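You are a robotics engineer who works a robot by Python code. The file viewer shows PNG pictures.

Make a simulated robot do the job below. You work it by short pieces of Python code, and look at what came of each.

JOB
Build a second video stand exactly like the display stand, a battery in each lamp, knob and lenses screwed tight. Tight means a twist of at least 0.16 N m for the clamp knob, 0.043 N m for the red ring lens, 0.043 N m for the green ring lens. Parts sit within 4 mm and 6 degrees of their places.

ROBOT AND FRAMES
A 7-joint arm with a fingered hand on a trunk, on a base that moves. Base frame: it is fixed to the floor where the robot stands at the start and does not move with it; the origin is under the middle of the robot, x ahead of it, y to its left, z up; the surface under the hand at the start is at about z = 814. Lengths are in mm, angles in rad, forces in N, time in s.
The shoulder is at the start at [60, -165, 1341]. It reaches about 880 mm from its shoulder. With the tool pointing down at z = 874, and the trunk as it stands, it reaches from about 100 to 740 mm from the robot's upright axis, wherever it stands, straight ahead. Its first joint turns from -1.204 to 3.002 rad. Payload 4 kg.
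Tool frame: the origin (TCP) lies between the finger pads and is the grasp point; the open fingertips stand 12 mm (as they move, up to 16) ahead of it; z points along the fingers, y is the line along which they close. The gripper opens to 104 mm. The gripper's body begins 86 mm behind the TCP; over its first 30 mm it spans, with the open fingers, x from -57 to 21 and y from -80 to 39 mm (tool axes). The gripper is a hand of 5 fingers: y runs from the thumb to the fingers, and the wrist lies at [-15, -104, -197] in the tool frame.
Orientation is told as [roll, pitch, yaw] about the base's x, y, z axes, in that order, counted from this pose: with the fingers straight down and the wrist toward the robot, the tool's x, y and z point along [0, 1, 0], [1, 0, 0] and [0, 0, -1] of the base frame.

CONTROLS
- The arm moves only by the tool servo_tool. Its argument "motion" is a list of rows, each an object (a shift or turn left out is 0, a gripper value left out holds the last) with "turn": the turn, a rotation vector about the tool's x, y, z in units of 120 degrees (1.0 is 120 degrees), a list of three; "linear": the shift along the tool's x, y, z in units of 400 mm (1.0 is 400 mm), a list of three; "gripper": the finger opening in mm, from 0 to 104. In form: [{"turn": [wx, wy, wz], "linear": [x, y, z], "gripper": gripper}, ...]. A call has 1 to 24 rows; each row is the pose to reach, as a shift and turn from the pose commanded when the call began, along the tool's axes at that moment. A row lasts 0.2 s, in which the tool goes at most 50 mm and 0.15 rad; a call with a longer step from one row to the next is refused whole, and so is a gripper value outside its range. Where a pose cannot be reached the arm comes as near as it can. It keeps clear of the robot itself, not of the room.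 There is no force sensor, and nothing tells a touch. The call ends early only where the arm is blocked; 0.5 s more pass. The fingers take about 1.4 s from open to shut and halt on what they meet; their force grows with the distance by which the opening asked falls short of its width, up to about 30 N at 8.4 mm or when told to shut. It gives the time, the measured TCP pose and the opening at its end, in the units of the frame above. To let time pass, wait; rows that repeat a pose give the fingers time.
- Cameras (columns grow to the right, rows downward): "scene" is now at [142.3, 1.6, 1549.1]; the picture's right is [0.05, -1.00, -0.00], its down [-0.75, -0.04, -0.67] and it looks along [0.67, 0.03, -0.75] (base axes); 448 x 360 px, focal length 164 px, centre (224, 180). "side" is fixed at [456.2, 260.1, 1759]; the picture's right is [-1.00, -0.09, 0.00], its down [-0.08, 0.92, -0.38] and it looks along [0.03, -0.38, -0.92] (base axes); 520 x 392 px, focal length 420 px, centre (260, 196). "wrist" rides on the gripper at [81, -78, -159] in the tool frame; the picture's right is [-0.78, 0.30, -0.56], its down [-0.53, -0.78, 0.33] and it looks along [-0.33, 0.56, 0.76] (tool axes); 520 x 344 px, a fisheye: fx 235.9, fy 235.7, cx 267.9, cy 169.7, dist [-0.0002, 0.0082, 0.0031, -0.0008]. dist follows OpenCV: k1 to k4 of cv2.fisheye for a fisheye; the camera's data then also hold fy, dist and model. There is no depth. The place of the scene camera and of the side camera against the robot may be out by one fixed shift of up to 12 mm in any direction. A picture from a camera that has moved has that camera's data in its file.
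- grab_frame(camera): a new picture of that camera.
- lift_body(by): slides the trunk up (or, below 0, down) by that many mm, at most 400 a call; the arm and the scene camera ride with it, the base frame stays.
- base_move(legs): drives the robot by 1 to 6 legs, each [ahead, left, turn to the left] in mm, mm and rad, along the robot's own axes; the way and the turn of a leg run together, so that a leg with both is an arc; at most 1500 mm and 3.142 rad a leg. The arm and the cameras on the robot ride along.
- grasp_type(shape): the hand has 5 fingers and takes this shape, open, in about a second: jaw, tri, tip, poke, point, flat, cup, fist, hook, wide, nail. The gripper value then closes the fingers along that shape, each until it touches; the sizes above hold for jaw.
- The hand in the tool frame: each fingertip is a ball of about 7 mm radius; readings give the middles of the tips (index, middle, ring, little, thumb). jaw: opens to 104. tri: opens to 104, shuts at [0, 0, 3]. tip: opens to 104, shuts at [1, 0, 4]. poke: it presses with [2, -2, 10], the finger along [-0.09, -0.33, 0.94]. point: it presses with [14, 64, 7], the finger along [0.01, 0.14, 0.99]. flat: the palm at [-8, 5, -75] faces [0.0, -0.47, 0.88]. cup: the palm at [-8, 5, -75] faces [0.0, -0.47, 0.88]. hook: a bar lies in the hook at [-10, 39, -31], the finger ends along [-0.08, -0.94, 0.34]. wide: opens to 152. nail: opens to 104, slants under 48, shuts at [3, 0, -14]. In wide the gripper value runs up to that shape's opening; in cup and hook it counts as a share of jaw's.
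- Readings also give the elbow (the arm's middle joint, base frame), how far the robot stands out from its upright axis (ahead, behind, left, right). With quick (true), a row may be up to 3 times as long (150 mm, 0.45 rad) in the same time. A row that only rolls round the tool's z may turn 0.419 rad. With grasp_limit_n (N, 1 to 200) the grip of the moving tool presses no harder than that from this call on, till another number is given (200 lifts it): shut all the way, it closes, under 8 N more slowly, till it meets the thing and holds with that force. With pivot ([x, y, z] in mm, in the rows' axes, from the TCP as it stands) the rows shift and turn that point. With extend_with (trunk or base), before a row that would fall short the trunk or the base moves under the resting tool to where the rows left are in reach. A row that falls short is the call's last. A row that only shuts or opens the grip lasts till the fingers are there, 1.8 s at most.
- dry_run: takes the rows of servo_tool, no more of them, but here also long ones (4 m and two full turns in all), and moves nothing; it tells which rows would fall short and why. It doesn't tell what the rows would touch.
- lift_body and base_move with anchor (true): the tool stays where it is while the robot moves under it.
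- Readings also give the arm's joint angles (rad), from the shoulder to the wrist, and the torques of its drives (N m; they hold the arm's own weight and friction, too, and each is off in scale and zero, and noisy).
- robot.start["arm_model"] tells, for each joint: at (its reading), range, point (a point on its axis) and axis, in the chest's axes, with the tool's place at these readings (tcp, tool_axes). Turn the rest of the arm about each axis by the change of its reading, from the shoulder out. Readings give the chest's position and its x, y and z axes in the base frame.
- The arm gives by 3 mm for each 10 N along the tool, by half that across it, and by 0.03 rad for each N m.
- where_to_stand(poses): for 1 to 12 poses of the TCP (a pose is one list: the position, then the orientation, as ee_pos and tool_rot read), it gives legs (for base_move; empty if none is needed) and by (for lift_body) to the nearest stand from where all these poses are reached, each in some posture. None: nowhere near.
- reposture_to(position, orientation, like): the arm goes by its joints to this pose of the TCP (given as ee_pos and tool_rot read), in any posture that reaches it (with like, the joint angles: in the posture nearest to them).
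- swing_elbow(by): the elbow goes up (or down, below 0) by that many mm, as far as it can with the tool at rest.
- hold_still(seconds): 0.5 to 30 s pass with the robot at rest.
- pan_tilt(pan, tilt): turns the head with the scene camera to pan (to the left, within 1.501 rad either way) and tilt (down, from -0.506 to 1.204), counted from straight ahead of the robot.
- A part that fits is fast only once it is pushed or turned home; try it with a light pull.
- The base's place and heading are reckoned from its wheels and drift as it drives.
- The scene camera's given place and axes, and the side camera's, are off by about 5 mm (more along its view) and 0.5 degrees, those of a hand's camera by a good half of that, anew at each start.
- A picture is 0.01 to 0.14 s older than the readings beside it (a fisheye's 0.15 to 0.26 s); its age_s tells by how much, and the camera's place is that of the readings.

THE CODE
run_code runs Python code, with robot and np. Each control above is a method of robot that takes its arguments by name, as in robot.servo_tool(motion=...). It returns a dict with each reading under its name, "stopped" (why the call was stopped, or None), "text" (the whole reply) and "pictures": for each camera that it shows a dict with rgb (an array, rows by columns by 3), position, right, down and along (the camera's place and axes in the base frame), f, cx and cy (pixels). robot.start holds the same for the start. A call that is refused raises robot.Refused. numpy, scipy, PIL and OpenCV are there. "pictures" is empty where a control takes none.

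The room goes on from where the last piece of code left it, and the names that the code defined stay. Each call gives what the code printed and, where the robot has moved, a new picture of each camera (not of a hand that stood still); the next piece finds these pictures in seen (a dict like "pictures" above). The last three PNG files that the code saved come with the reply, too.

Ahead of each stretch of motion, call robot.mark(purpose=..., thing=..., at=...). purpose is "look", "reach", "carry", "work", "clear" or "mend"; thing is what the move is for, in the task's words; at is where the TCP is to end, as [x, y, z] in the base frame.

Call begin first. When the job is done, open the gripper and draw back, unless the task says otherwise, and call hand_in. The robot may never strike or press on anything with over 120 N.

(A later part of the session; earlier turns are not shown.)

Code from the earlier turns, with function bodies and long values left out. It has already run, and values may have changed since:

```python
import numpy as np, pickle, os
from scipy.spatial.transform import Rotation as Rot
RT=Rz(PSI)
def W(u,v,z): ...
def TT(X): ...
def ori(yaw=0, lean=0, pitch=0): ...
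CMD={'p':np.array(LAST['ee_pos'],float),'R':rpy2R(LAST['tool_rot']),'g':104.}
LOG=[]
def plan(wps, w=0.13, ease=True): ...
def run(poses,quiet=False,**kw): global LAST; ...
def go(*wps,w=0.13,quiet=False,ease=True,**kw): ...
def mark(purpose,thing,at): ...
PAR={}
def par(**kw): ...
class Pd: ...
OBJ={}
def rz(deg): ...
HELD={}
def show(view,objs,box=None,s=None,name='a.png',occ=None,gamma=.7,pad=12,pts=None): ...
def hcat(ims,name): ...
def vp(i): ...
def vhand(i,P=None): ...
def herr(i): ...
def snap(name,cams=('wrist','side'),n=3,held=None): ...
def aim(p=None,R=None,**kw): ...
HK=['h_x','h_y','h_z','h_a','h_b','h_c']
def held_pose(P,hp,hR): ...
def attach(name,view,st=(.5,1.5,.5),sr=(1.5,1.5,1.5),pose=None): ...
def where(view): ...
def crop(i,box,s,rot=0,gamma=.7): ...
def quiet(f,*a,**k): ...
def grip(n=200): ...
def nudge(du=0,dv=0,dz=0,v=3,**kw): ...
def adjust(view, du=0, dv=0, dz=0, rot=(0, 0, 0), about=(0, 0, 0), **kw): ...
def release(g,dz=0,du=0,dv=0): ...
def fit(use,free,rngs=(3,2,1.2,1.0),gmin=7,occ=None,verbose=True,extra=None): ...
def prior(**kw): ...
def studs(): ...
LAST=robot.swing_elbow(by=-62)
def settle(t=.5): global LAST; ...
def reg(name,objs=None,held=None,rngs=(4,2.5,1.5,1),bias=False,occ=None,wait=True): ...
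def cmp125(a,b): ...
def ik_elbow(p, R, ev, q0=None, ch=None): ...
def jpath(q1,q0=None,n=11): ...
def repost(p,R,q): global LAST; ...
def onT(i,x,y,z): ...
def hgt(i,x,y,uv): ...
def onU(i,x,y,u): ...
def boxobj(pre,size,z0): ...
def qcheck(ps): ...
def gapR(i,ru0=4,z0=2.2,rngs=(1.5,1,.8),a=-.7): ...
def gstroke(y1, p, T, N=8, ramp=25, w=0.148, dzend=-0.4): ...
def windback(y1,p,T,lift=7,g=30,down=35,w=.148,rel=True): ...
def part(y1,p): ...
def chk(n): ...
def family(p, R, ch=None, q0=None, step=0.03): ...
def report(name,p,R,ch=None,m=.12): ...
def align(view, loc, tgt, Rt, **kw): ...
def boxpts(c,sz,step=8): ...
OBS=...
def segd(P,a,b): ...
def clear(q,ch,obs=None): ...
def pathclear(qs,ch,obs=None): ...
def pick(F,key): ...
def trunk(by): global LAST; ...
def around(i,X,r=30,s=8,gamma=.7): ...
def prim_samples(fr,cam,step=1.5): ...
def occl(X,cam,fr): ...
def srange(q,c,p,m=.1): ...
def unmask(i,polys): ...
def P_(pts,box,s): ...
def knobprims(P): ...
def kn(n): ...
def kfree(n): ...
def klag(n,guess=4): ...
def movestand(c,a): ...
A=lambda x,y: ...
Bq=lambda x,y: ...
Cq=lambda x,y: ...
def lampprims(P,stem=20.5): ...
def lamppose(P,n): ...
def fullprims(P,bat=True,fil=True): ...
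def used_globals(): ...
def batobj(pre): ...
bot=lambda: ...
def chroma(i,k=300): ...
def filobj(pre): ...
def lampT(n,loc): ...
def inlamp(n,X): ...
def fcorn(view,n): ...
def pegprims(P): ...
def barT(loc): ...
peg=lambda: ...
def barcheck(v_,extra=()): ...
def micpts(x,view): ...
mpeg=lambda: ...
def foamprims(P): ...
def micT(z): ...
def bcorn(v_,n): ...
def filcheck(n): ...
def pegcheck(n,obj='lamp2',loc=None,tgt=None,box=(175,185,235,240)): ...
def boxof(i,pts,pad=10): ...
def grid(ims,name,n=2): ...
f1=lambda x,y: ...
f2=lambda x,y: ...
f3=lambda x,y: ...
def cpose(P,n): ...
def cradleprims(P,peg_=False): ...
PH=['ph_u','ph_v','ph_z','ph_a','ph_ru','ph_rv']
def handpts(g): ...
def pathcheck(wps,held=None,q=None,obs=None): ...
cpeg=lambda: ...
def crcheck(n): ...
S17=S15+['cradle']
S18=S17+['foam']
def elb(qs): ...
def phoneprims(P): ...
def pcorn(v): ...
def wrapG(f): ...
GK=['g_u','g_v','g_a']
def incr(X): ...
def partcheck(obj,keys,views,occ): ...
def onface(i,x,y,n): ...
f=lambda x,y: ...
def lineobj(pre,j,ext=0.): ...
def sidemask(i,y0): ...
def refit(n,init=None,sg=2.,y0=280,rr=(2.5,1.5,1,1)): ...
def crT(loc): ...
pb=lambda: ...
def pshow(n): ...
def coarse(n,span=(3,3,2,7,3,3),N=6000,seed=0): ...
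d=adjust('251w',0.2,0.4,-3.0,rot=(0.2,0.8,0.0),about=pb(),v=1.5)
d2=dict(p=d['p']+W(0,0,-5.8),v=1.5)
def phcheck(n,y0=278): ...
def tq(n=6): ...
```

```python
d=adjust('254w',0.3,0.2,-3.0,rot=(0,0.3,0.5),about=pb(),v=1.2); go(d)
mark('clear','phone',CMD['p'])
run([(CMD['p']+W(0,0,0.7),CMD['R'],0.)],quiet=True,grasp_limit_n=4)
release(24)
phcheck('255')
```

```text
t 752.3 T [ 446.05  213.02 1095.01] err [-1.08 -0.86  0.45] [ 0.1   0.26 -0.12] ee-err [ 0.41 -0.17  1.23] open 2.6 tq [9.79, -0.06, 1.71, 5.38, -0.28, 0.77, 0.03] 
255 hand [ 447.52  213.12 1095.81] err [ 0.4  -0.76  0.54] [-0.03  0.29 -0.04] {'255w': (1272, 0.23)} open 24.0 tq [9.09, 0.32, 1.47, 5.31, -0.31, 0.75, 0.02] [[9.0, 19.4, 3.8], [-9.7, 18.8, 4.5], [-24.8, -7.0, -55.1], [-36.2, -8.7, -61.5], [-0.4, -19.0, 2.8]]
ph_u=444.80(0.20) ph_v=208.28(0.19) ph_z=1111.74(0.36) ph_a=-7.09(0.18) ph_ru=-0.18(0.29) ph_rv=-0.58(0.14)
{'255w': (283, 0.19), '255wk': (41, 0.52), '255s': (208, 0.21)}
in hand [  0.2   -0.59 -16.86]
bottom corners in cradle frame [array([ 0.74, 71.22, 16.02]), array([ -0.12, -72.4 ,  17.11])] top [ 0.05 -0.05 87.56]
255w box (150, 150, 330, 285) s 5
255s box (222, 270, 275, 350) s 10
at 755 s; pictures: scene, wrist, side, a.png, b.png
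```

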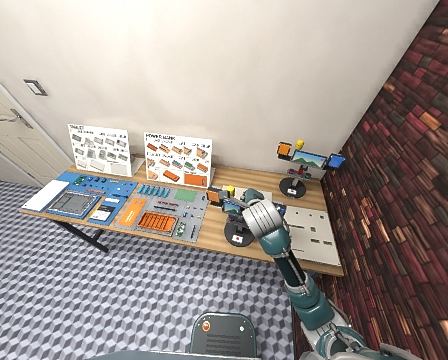

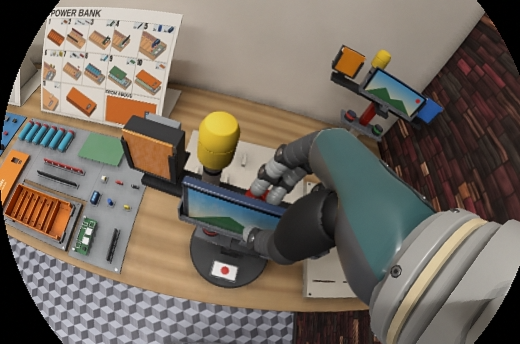

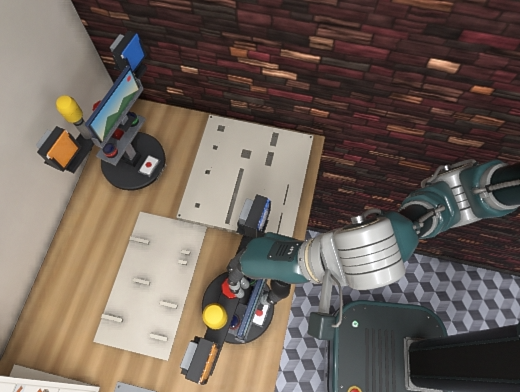

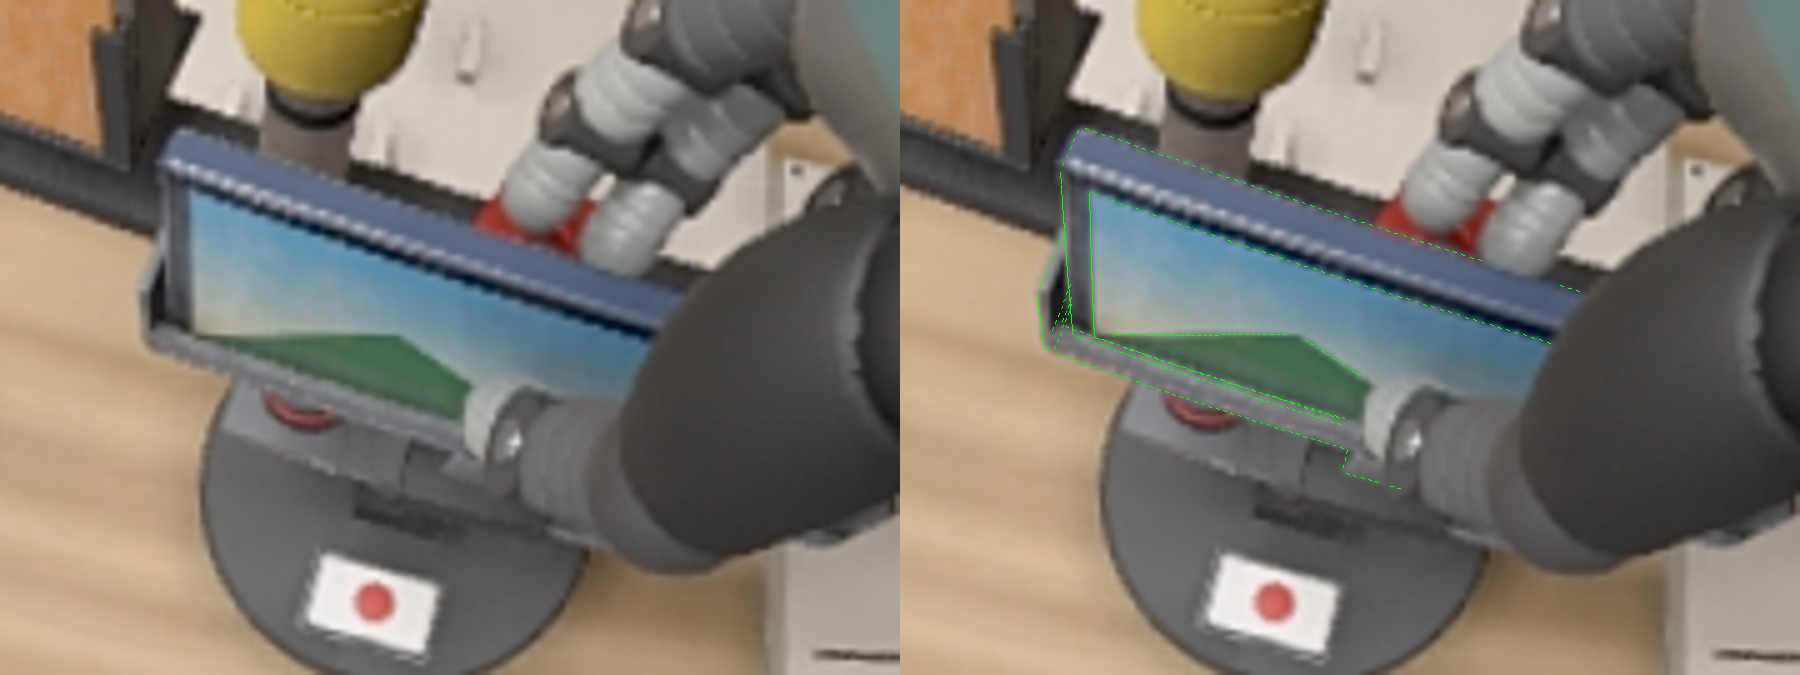

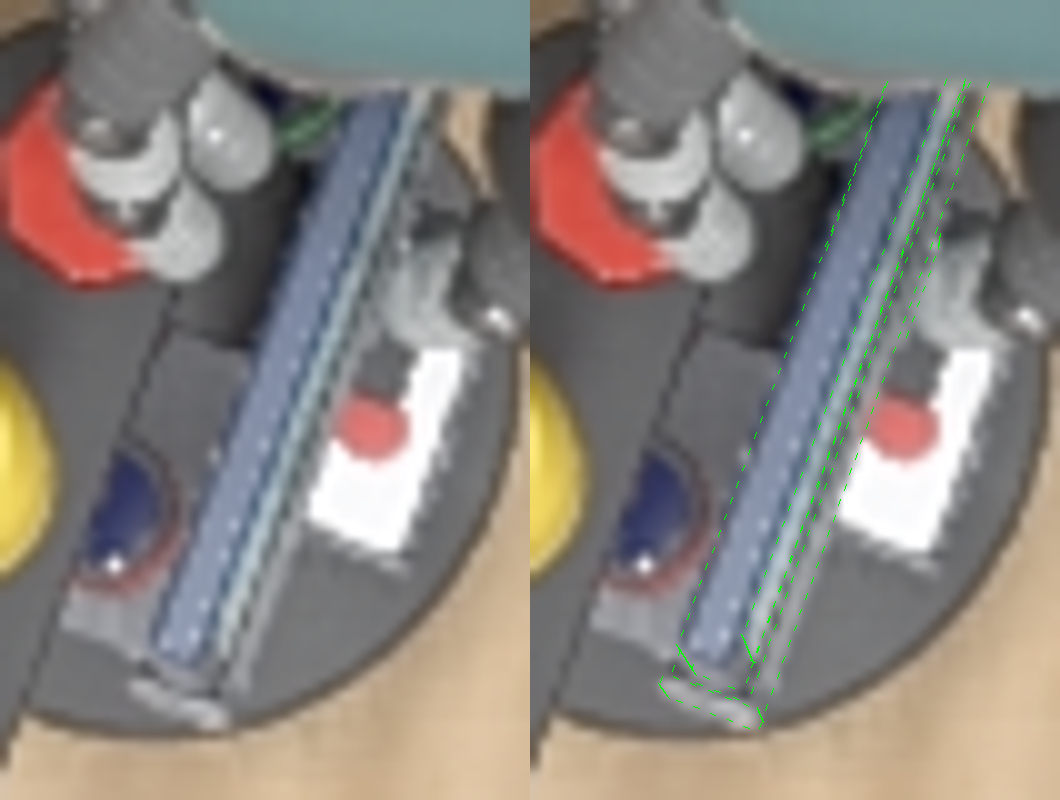

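```python
for j in(277,285): c,l=LOG[j]; print(j,TT(c['R'][:,0]).round(2),TT(c['R'][:,1]).round(2),TT(c['R'][:,2]).round(2),TT(l['ee_pos']).round(1),TT(l['elbow']).round(),l['joint angles'],l['fingertips'])
for j,(c,l) in enumerate(LOG[:60]):
    p=TT(c['p'])
    if abs(p[0]-440)<40 and abs(p[1]-205)<40 and p[2]<870:
        e=TT(l['ee_pos']); print(j,round(l['time_s'],1),p.round(1),round(c['g'],1),e.round(1),l['opening'],l['joint torques'],l['shape'])
print({k:round(v,2) for k,v in PAR.items() if k.startswith('rm_')})
```

```text
277 [-0.94  0.34 -0.11] [ 0.34  0.94 -0.01] [ 0.1  -0.05 -0.99] [ 493.   264.4 1127.1] [ 289.  -56. 1170.] [0.672, 0.422, -0.642, 1.906, 0.874, -1.48, -0.241] [[8.9, 16.4, 4.6], [-8.2, 18.1, 3.5], [-25.0, -4.8, -66.6], [-37.4, -4.3, -71.0], [-1.3, -24.2, 2.1]]
285 [-0.94  0.34 -0.11] [ 0.34  0.94 -0.01] [ 0.1  -0.05 -0.99] [ 492.5  265.1 1126.4] [ 285.  -56. 1169.] [0.667, 0.417, -0.632, 1.908, 0.873, -1.489, -0.248] [[8.0, 16.9, 4.3], [-8.3, 17.8, 3.3], [-25.8, -4.7, -65.2], [-37.4, -4.3, -71.0], [-0.4, -23.2, 2.8]]
5 13.6 [445.1 213.4 844.9] 0.0 [442.7 213.2 844.7] 23.5 [9.33, -0.47, 1.06, 6.61, -0.47, 0.4, 0.05] tri
6 14.9 [445.9 212.4 831. ] 0.0 [444.4 211.9 836.9] 22.7 [5.69, -0.33, 0.35, 3.21, 0.36, 0.36, 0.12] tri
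7 15.4 [445.7 211.9 836. ] 0.0 [442.9 211.1 838. ] 22.4 [9.36, -0.99, 1.22, 6.16, -0.27, 0.67, 0.05] tri
8 16.9 [445.7 211.9 838. ] 31.0 [442.4 212.6 838.3] 31.5 [9.45, -1.1, 1.46, 5.83, -0.67, 0.78, 0.08] tri
{'rm_u': 439.84, 'rm_v': 208.62, 'rm_z': 825.28, 'rm_a': -5.44, 'rm_L': 43.88, 'rm_W': 25.44, 'rm_T': 9.85, 'rm_d': 15.42, 'rm_o': 0.04, 'rm_oz': 1.31, 'rm_ru': -1.52, 'rm_rv': -1.63}
at 755 s; pictures: none, as the robot has not moved
```

```python
FM=['fm_u','fm_v','fm_z','fm_ru','fm_rv']; MK=['m_u','m_v','m_z','m_ru','m_rv']
g0={k:PAR[k] for k in GK}; PAR.update(g_u=0,g_v=0,g_a=0)
for k in FM+MK: prior(**{k:(PAR[k],1.)})
vs=['228w','229w','230w','231w','234w','216w','219w','223w','235s','224s']
keepph={k:PAR[k] for k in PH}
fit({i:['foam','mic'] for i in vs},FM+MK,rngs=(1.5,1,1),occ=['bar','knob','lamp1'])
om,Rm_=OBJ['mic'](Pd(PAR))[:2]; of,Rf=OBJ['foam'](Pd(PAR))[:2]
for h in(0,20,42): print(h,Rm_.T@(of+Rf@[0,0,h]-om))
hcat([show(i,['foam','mic'],name=None,s=7,occ=['bar','knob','lamp1']) for i in['231w','223w']],'a.png')
PAR.update(g0)
```

```text
fm_u=494.82(0.09) fm_v=261.91(0.06) fm_z=1095.50(0.05) fm_ru=-0.14(0.12) fm_rv=-0.66(0.14) m_u=494.34(0.18) m_v=261.99(0.09) m_z=1023.33(0.09) m_ru=0.00(0.11) m_rv=0.03(0.20)
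{'228w': (316, 0.18), '229w': (319, 0.18), '230w': (327, 0.14), '231w': (331, 0.16), '234w': (330, 0.15), '216w': (188, 0.21), '219w': (187, 0.18), '223w': (186, 0.16), '235s': (106, 0.24), '224s': (107, 0.21)}
0 [ 0.44 -0.04 72.17]
20 [ 0.2  -0.01 92.16]
42 [ -0.07   0.02 114.16]
231w box (195, 41, 316, 163) s 7
223w box (255, 61, 356, 123) s 7
at 755 s; pictures: a.png
```

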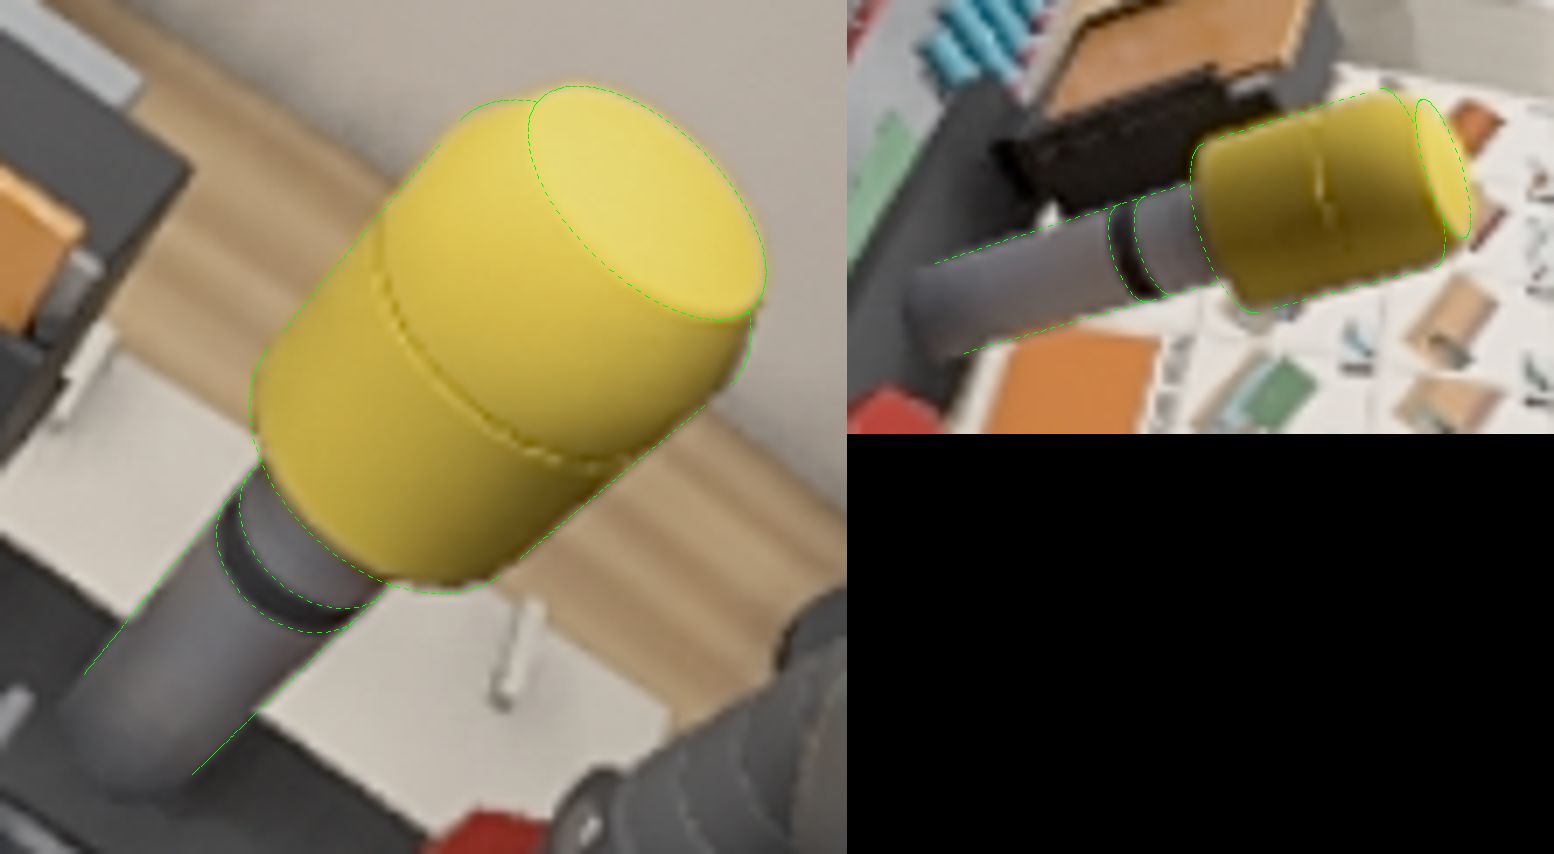

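```python
PAR.update(keepph)
of=OBJ['foam'](Pd(PAR))[0]; print(of)
OBS['phone']=boxpts((0,0,-35.5),(8.3,144,71))@rz(-7).T+np.array([444.8,208.3,1111.8])
OBS['mic']=np.vstack([[of+[17*np.cos(a),17*np.sin(a),z] for a in np.linspace(0,6.28,16) for z in np.linspace(0,38,6)],[of+[r*np.cos(a),r*np.sin(a),42.7] for a in np.linspace(0,6.28,12) for r in(0,7,13)]])
Rf=ori(70,6); pf=W(*of)+W(0,0,32)-Rf@np.array([0,-0.8,4.0])*[1,1,0]; print(TT(pf))
w=[dict(p=CMD['p']+W(0,0,38),v=10,b=8),dict(p=W(458,222,1166),R=ori(20,-8),g=36,b=18),dict(p=pf+W(0,0,34),R=Rf,g=46,b=6),dict(p=pf+W(0,0,26),v=8)]
qs=pathcheck(w); elb(qs); qs=pathcheck(w+[dict(p=pf,v=8)],obs=['phone','lampL'])
```

```text
[ 495.62  261.25 1095.5 ]
[ 495.51  262.15 1127.5 ]
end q [ 0.69  0.38 -0.57  1.91  0.88 -1.56 -0.26] elbow [ 292.39  -44.49 1171.5 ] min elbow v -48.0 min wrist v 148.0 limit margins [1.32 0.65 2.   0.19 1.97 0.23 1.99]
clearance upper,fore,wrist,hand,cam [147. 124. 142.  37. 155.] at [15 16  0  0  0] of 17
fingers [ 4.  4.  7. 13. 19. 19. 19. 17. 16. 16. 15. 14. 14. 14. 16. 18. 12.]
elbow v [-30. -27. -23. -20. -26. -31. -35. -37. -39. -43. -46. -48. -49. -48. -47. -45. -46.]
end q [ 0.64  0.39 -0.58  1.89  0.86 -1.5  -0.29] elbow [ 280.54  -48.36 1161.88] min elbow v -48.0 min wrist v 148.0 limit margins [1.32 0.65 1.98 0.19 1.97 0.23 1.99]
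clearance upper,fore,wrist,hand,cam [180. 120. 142.  37. 152.] at [15 19  0  0 19] of 20
fingers [ 4.  4.  7. 13. 19. 25. 31. 36. 39. 40. 40. 40. 40. 42. 43. 39. 31. 23. 16.  8.]
at 755 s; pictures: none, as the robot has not moved
```

```python
mark('reach','foam windscreen',pf)
go(dict(p=CMD['p']+W(0,0,38),v=10,b=8),dict(p=W(458,222,1166),R=ori(20,-8),g=36,b=18),dict(p=pf+W(0,0,34),R=Rf,g=44,b=6),dict(p=pf+W(0,0,26),v=8))
S19=S18+['phone']
reg('256',S17+['dbase'],occ=['phone','foam'],bias=True)
refit('256',(*crT((0,0,87.5)),-7,0,0),1.5,y0=0,rr=(1.5,1,1))
for k in FM: prior(**{k:(PAR[k],.7)})
fit({'256w':['foam']},FM,rngs=(1.5,1,1)); print(OBJ['foam'](Pd(PAR))[0])
show('256w',['foam','phone','mic','cradle'],name='a.png',pad=25)
```

```text
t 758.5 T [ 497.78  261.22 1154.03] err [ 2.28 -0.92  0.54] [-0.02 -0.04  0.04] ee-err [ 0.6 -0.7  1.7] open 42.9 tq [15.16, 1.05, 4.18, 4.13, 0.15, 0.86, 0.07] 
256 hand [ 496.82  259.94 1154.31] err [ 1.31 -2.2   0.81] [ 0.    0.01 -0.02] corr [-0.26  1.44 -0.25  0.01 -0.04 -0.01] {'256w': (1288, 0.21)} open 42.9 tq [15.2, 0.62, 4.03, 4.23, 0.2, 0.75, 0.08]
ph_u=445.05(0.16) ph_v=208.01(0.34) ph_z=1111.41(0.49) ph_a=-6.98(0.10) ph_ru=-0.15(0.38) ph_rv=-0.47(0.15)
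{'256w': (550, 0.27), '256wk': (40, 0.25), '256s': (301, 0.23)}
in hand [ 35.17 -66.52  39.44]
bottom corners in cradle frame [array([ 0.74, 71.01, 15.72]), array([  0.15, -72.61,  16.74])] top [ 0.33 -0.29 87.23]
fm_u=494.87(0.32) fm_v=261.87(0.19) fm_z=1095.26(0.47) fm_ru=-0.05(0.30) fm_rv=-0.83(0.40)
{'256w': (147, 0.18)}
[ 495.68  261.21 1095.26]
256w box (116, 163, 285, 344) s 7
at 759 s; pictures: scene, wrist, side, a.png
```

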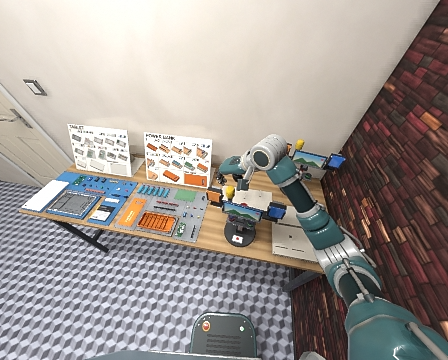

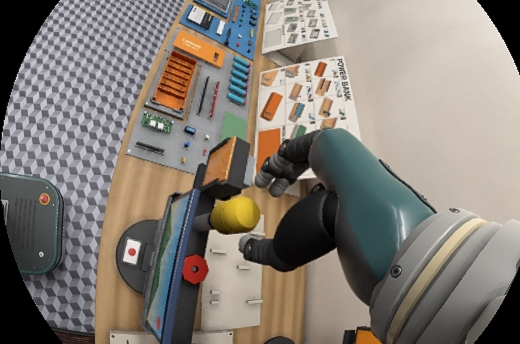

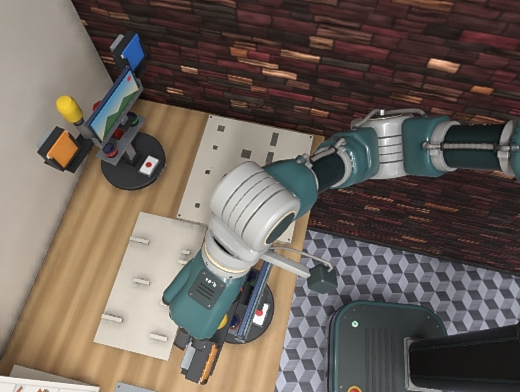

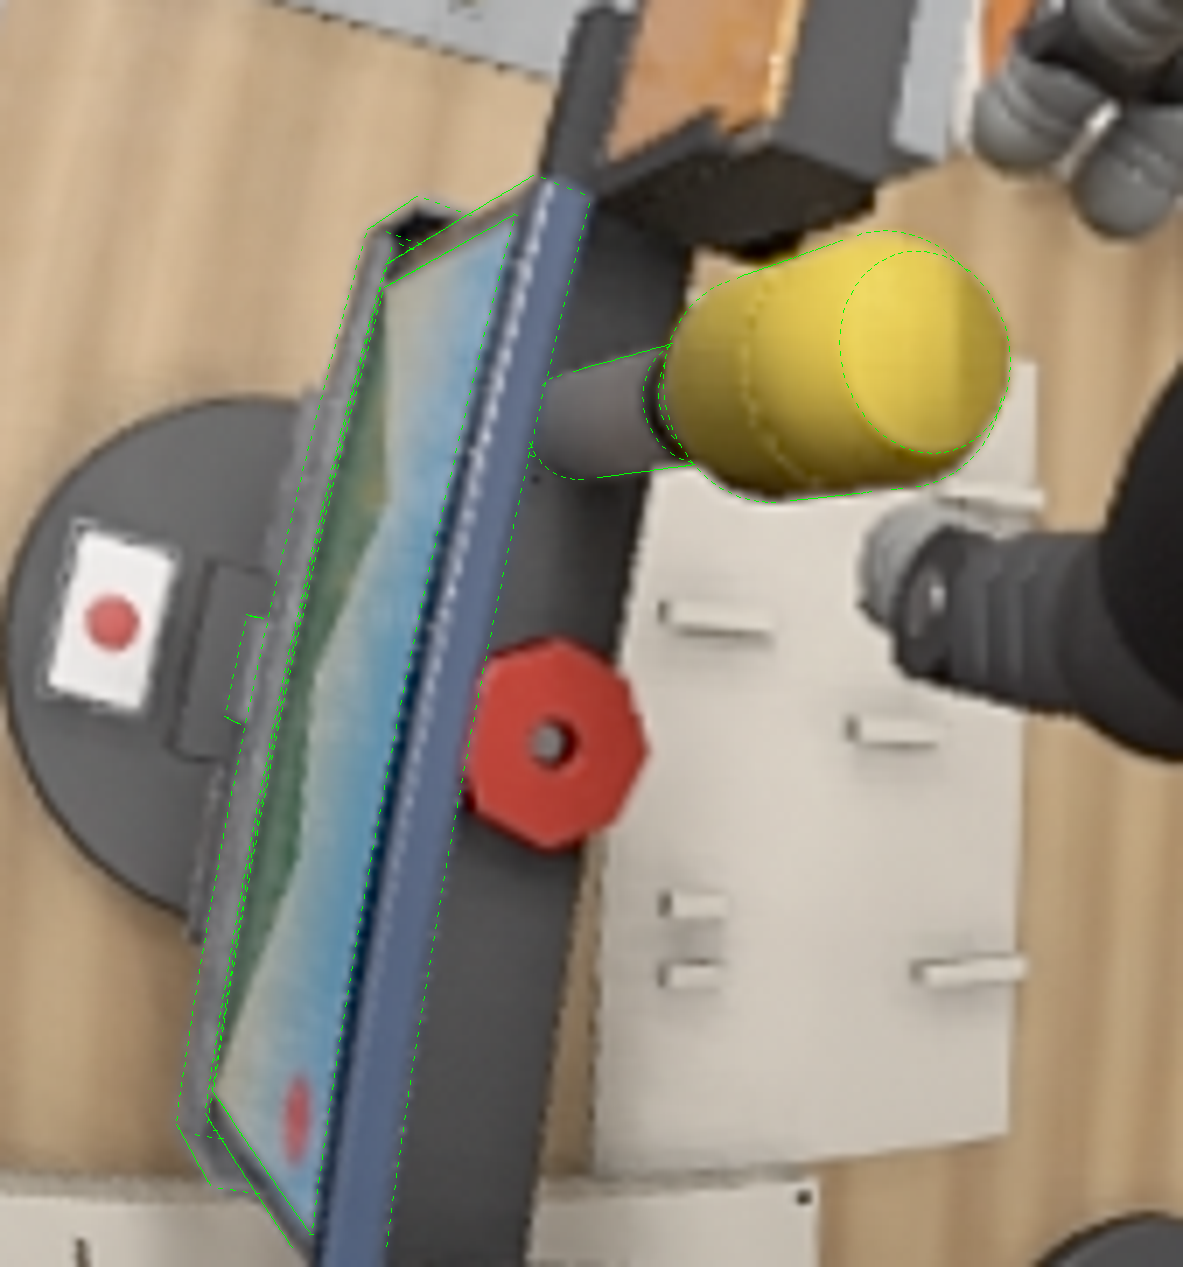

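```python
of,Rfo=OBJ['foam'](Pd(PAR))[:2]; cf=RT@(of+Rfo@[0,0,28])
pf=cf-Rf@np.array([0,-2.0,4.0]); print(TT(pf))
go(aim(pf+W(0,0,18),Rf,v=6,b=3),aim(pf,Rf,v=6))
reg('257',S17+['dbase','phone'],occ=['foam'],bias=True)
h,R=vhand('257w'); print('foam axis in tool',R.T@(cf-h),LAST['fingertips']); show('257w',['foam','mic'],name='a.png',pad=35)
```

```text
[ 495.56  263.27 1127.24]
t 760.3 T [ 495.99  264.72 1124.99] err [ 1.74 -0.75 -1.44] [-0.01 -0.05 -0.08] ee-err [ 0.79  0.07 -0.32] open 42.9 tq [15.33, 1.63, 3.95, 4.24, 0.2, 0.84, 0.02] 
257 hand [ 495.74  263.48 1125.71] err [ 1.49 -1.99 -0.71] [ 0.01  0.01 -0.07] corr [ 0.41  1.64 -0.49  0.01 -0.03  0.03] {'257w': (1749, 0.22)} open 42.9 tq [15.59, 1.11, 3.94, 4.43, 0.26, 0.77, 0.08]
foam axis in tool [-0.07 -2.26  2.47] [[8.6, 28.0, 3.5], [-8.6, 29.2, 3.7], [-24.8, -7.0, -55.1], [-36.2, -8.7, -61.5], [0.3, -28.8, 2.8]]
257w box (163, 158, 317, 270) s 8
at 761 s; pictures: scene, wrist, side, a.png
```

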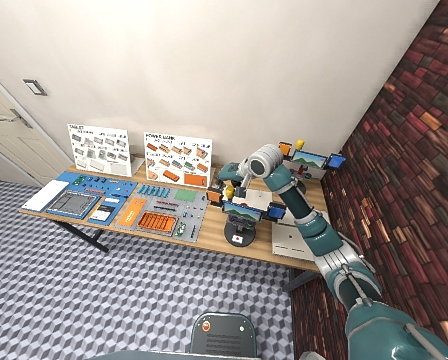

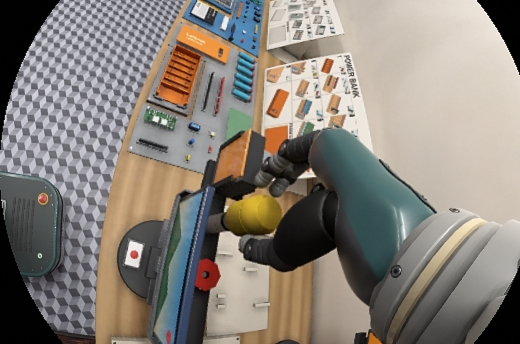

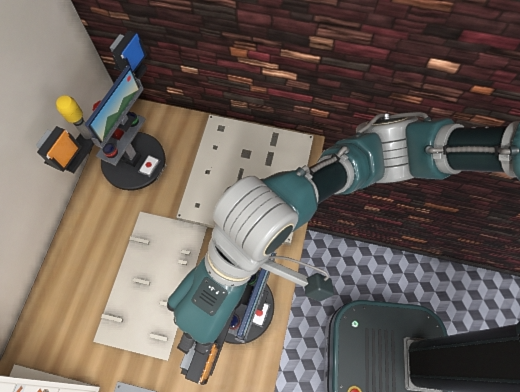

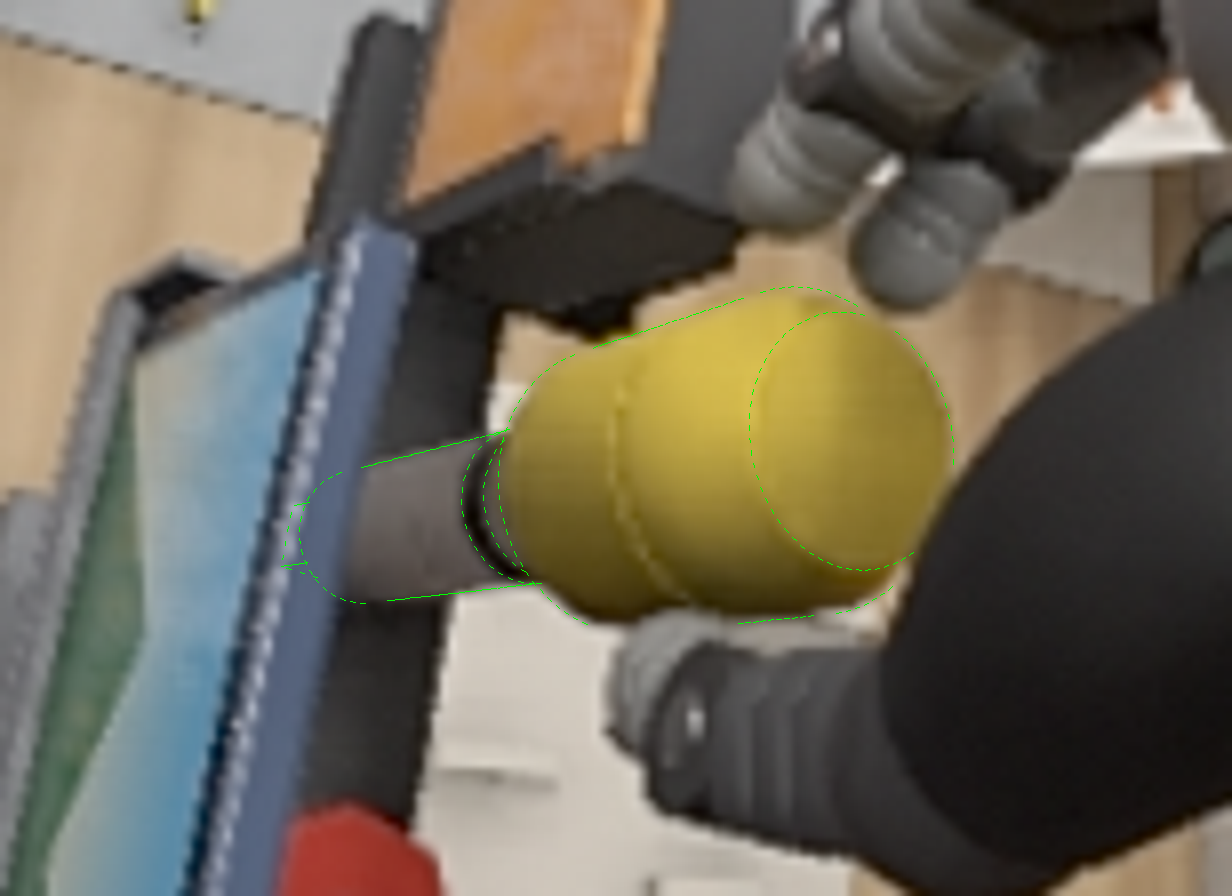

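```python
grip(7)
reg('258',S17+['dbase','phone'],occ=['foam']); fit({'258w':['foam']},FM,rngs=(1.5,1,1))
mark('work','foam windscreen',CMD['p']+W(0,0,3))
for dz in(0.9,0.9,0.9):
    nudge(dz=dz,v=1.0,quiet=True); t1=np.array(LAST['joint torques']); settle(); t=(t1+np.array(LAST['joint torques']))/2
    print('cmd',TT(CMD['p'])[2].round(1),'z',TT(LAST['ee_pos'])[2].round(1),t.round(2))
    if t[0]>16.5 and t[3]>4.8: break
reg('259',S17+['dbase','phone'],occ=['foam'])
for k in FM: prior(**{k:(PAR[k],1.5)})
fit({'259w':['foam']},FM,rngs=(2.5,1.5,1,1)); print(LAST['fingertips'])
box=(205,180,295,250); hcat([crop('258w',box,9),crop('259w',box,9)],'a.png')
```

```text
t 762.1 T [ 496.03  265.37 1125.43] err [ 1.78 -0.1  -0.99] [ 0.02 -0.07 -0.04] ee-err [ 2.35 -0.22  0.28] open 25.9 tq [14.61, 1.78, 3.96, 4.29, 0.21, 0.59, 0.03] 
[[9.5, 16.6, 5.6], [-9.1, 17.3, 4.3], [-24.8, -7.0, -55.1], [-36.2, -8.7, -61.5], [-1.1, -27.2, 2.7]]
258 hand [ 496.16  263.92 1125.53] err [ 1.91 -1.55 -0.89] [-0.03  0.04 -0.03] corr [ 0.01  0.93 -0.33  0.   -0.08  0.  ] {'258w': (1705, 0.23)} open 25.8 tq [15.57, 1.0, 3.87, 4.39, 0.3, 0.52, 0.11]
fm_u=494.82(0.32) fm_v=262.08(0.20) fm_z=1095.10(0.50) fm_ru=0.28(0.30) fm_rv=-0.91(0.43)
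{'258w': (88, 0.23)}
cmd 1127.3 z 1127.2 [15.56  0.85  4.2   4.45  0.31  0.7   0.06]
cmd 1128.2 z 1127.8 [15.73  0.34  3.8   4.18  0.27  0.72  0.12]
cmd 1129.1 z 1129.5 [15.55  1.15  4.1   4.28  0.28  0.76  0.06]
259 hand [ 495.6   263.73 1128.89] err [ 1.35 -1.74 -0.24] [ 0.02  0.01 -0.05] corr [ 0.25  1.81  0.1   0.05 -0.06  0.01] {'259w': (1717, 0.22)} open 24.5 tq [15.33, 1.29, 4.07, 4.18, 0.22, 0.75, 0.09]
fm_u=495.62(0.41) fm_v=262.59(0.25) fm_z=1096.23(0.66) fm_ru=0.81(0.34) fm_rv=-0.35(0.46)
{'259w': (95, 0.22)}
[[8.9, 17.3, 3.7], [-9.4, 16.9, 3.7], [-24.6, -5.4, -64.9], [-37.1, -4.3, -69.6], [-0.2, -26.0, 3.0]]
at 767 s; pictures: scene, wrist, side, a.png
```

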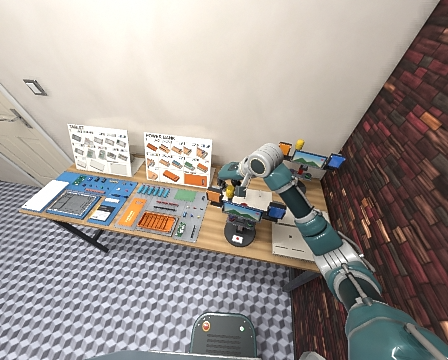

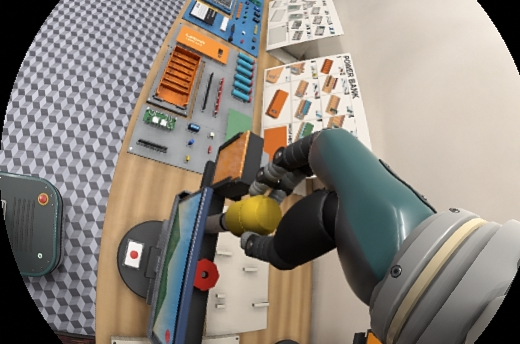

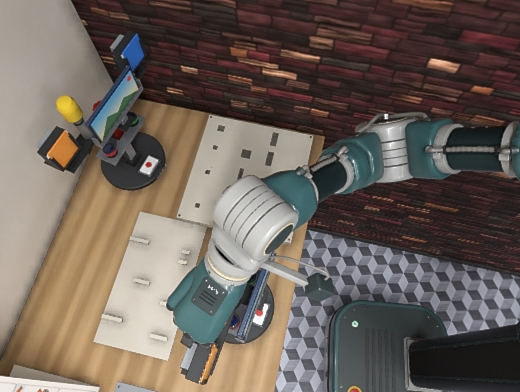

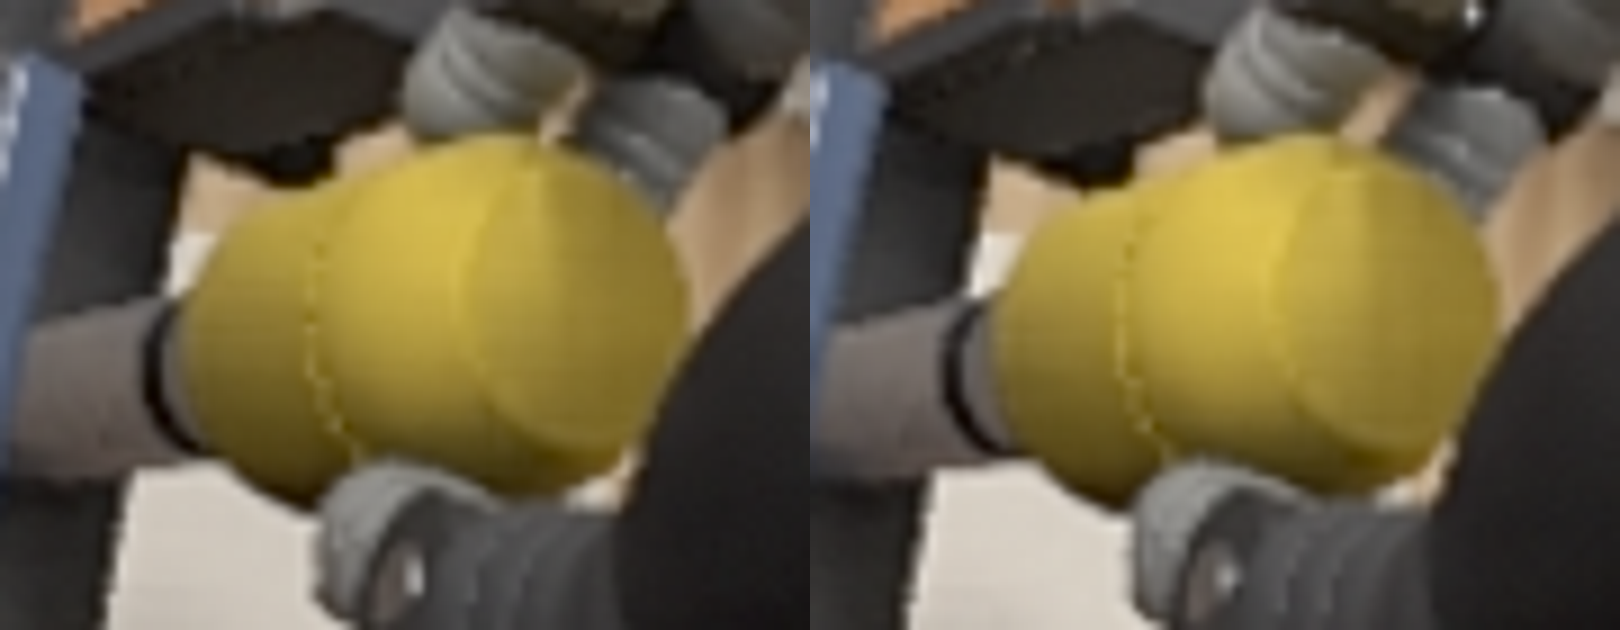

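```python
o,R_=OBJ['foam'](Pd(PAR))[:2]; o=o+[0,0,2.0]
attach('foam','259w',pose=(o,R_),st=(1,1,1.5))
om,Rm_=OBJ['mic'](Pd(PAR))[:2]; mt=om+Rm_@[0,0,PAR['m_t']]; print(mt)
mark('mend','foam windscreen',CMD['p']+W(0,0,22.5))
go(dict(p=CMD['p']+W(0,0,22.5),v=6),quiet=True); run([(CMD['p'],CMD['R'],0.)],grasp_limit_n=18)
def fcheck(n):
    reg(n,S17+['dbase','phone'],held='foam',occ=['foam'])
    for k in HK: prior(**{k:(PAR[k],1.)})
    fit({n+'w':['foam']},HK,rngs=(2.5,1.5,1,1)); o,R_=where(n+'w'); print('bottom - mic tip',o-mt,'bottom - seat',o[2]-1095.4,LAST['fingertips'])
    box=(185,175,300,260); hcat([crop(n+'w',box,7),show(n+'w',['foam','mic'],box=box,s=7,name=None,occ=['phone'])],'a.png')
fcheck('260')
```

```text
in hand [ 1.79 -1.44 30.63]
[ 495.2   261.34 1117.66]
t 768.2 T [ 494.76  265.42 1150.06] err [ 0.51 -0.05 -1.56] [ 0.09 -0.06 -0.16] ee-err [ 1.07 -0.5   0.28] open 23.3 tq [15.19, 0.58, 4.02, 4.06, 0.25, 0.78, 0.04] 
260 hand [ 495.2   263.77 1150.66] err [ 0.95 -1.7  -0.97] [ 0.04  0.   -0.07] corr [ 0.15  1.51 -0.23  0.02 -0.04 -0.02] {'260w': (1762, 0.21)} open 22.5 tq [15.6, 0.91, 3.86, 4.17, 0.22, 0.74, 0.07]
h_x=0.34(0.27) h_y=-0.77(0.33) h_z=0.97(0.67) h_a=-0.76(0.35) h_b=-1.03(0.41) h_c=0.00(1.00)
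{'260w': (87, 0.26)}
held at [ 495.56  261.32 1119.01] rot [ 0.05 -1.38 -1.33]
bottom - mic tip [ 0.36 -0.02  1.35] bottom - seat 23.609408665859064 [[8.6, 15.9, 5.3], [-9.4, 16.9, 3.7], [-24.6, -5.4, -64.9], [-37.1, -4.3, -69.6], [-0.4, -25.5, 3.1]]
260w box (185, 175, 300, 260) s 7
at 769 s; pictures: scene, wrist, side, a.png
```

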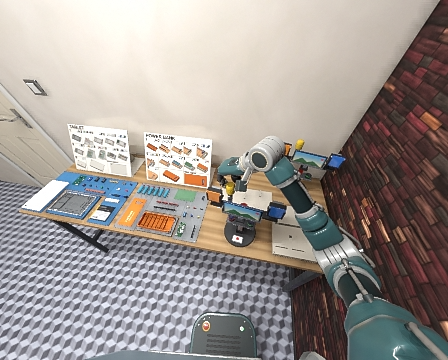

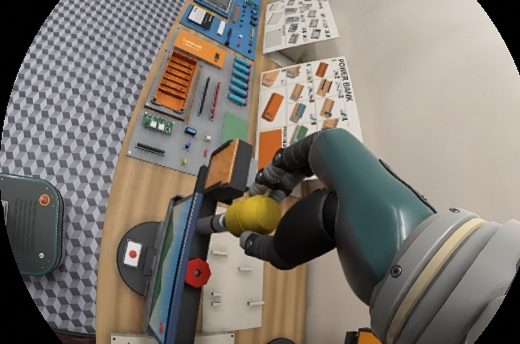

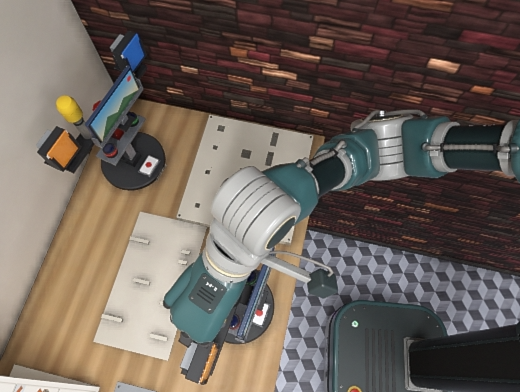

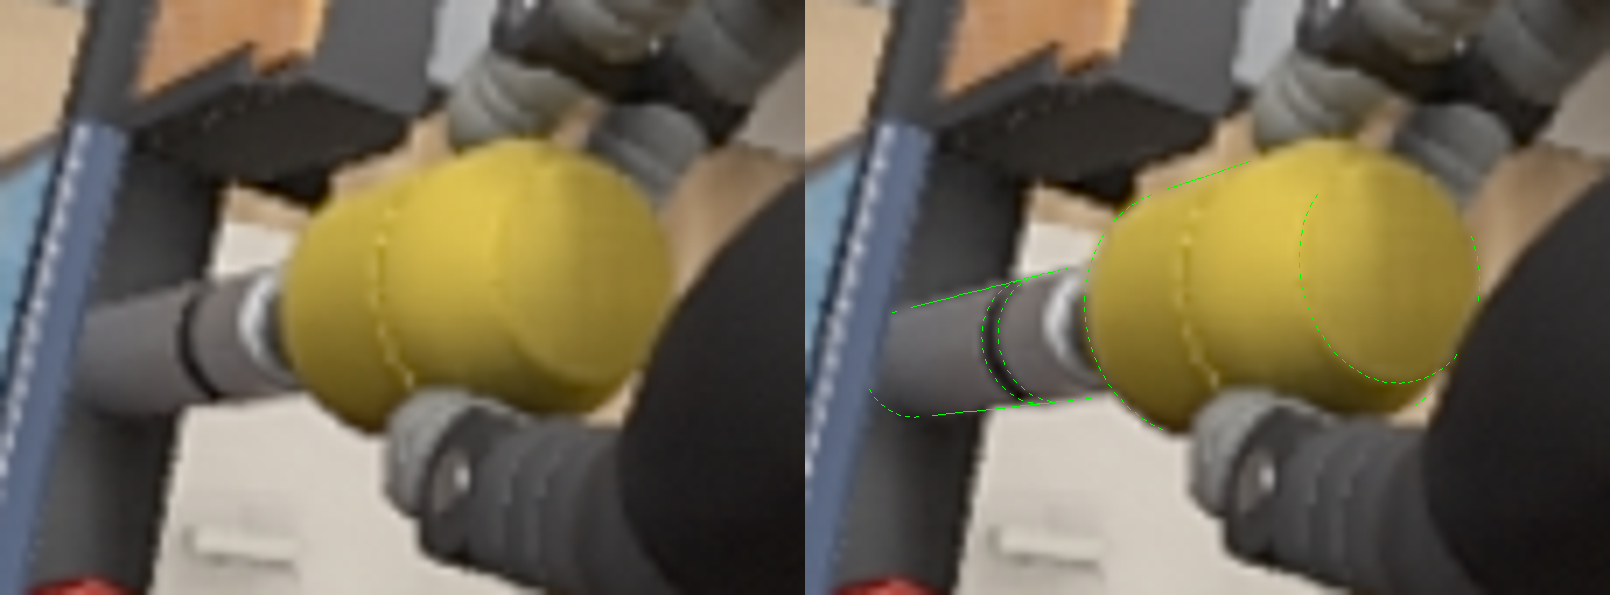

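```python
d=adjust('260w',0,0,-6,rot=(0,0.8,0),about=(0,0,0),v=1.8)
mark('work','foam windscreen',CMD['p']-W(0,0,25)); go(d); fcheck('261')
```

```text
t 769.9 T [ 495.42  264.35 1145.97] err [ 0.73 -1.12  0.35] [-0.06 -0.28 -0.06] ee-err [-0.1   1.12  0.17] open 22.5 tq [15.05, 1.37, 3.84, 3.78, 0.25, 0.83, 0.01] 
261 hand [ 495.61  264.2  1145.58] err [ 0.92 -1.27 -0.05] [-0.   -0.23 -0.1 ] corr [ 0.39  1.41  0.06  0.01 -0.03  0.04] {'261w': (1761, 0.23)} open 22.5 tq [15.78, 1.08, 4.08, 4.28, 0.24, 0.74, 0.06]
h_x=0.28(0.27) h_y=-0.85(0.33) h_z=1.21(0.65) h_a=-1.04(0.31) h_b=-0.97(0.43) h_c=-0.00(1.00)
{'261w': (84, 0.23)}
held at [ 495.71  261.62 1113.69] rot [-0.28 -0.75 -1.36]
bottom - mic tip [ 0.51  0.28 -3.97] bottom - seat 18.288808323463172 [[8.6, 15.9, 5.3], [-9.4, 16.9, 3.7], [-24.6, -5.4, -64.9], [-37.1, -4.3, -69.6], [-0.4, -25.5, 3.1]]
261w box (185, 175, 300, 260) s 7
at 770 s; pictures: scene, wrist, side, a.png
```

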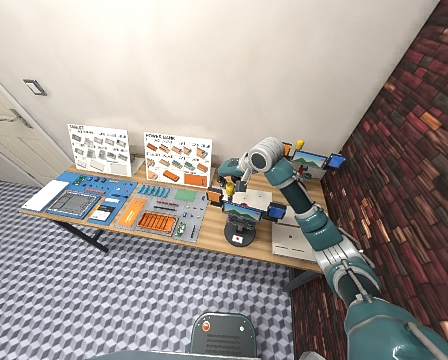

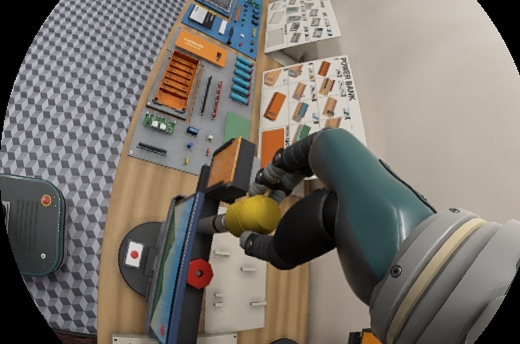

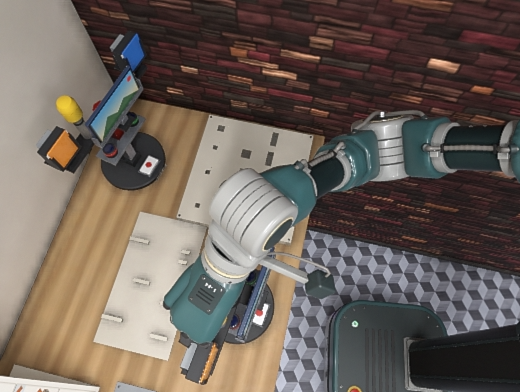

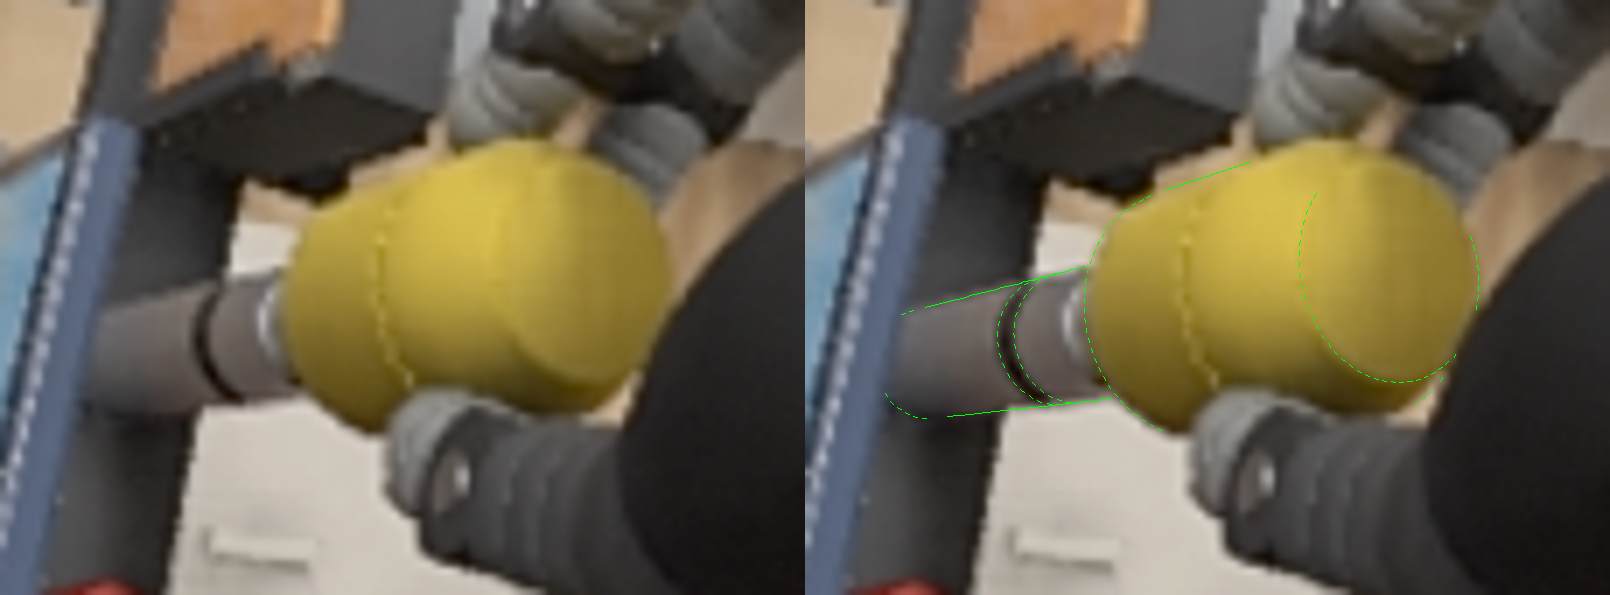

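```python
p1=CMD['p']+W(-0.4,-0.2,-19.0); go(dict(p=p1,v=4.5),dict(p=p1+W(0,0,-7.5),v=1.8)); fcheck('262')
```

```text
t 772.2 T [ 496.61  265.67 1124.29] err [2.32 0.39 5.17] [ 0.4  -0.08 -0.32] ee-err [0.8  1.39 5.27] open 22.6 tq [9.73, 2.32, 1.04, 1.6, 0.16, -0.38, -0.05] 
262 hand [ 496.37  264.19 1124.71] err [ 2.08 -1.08  5.58] [ 0.31 -0.03 -0.29] corr [ 0.77  1.81 -0.79  0.02 -0.05 -0.03] {'262w': (1683, 0.23)} open 22.4 tq [10.69, 2.04, 1.2, 1.67, 0.15, -0.53, -0.02]
h_x=0.18(0.27) h_y=-0.49(0.34) h_z=0.64(0.66) h_a=-0.70(0.33) h_b=-0.49(0.45) h_c=-0.00(1.00)
{'262w': (78, 0.24)}
held at [ 496.51  262.11 1093.39] rot [ 0.39 -0.08 -1.56]
bottom - mic tip [  1.32   0.77 -24.27] bottom - seat -2.007415341081696 [[8.9, 15.9, 4.2], [-7.6, 15.4, 3.8], [-24.6, -5.4, -64.9], [-37.1, -4.3, -69.6], [-0.5, -25.5, 3.1]]
262w box (185, 175, 300, 260) s 7
at 773 s; pictures: scene, wrist, side, a.png
```

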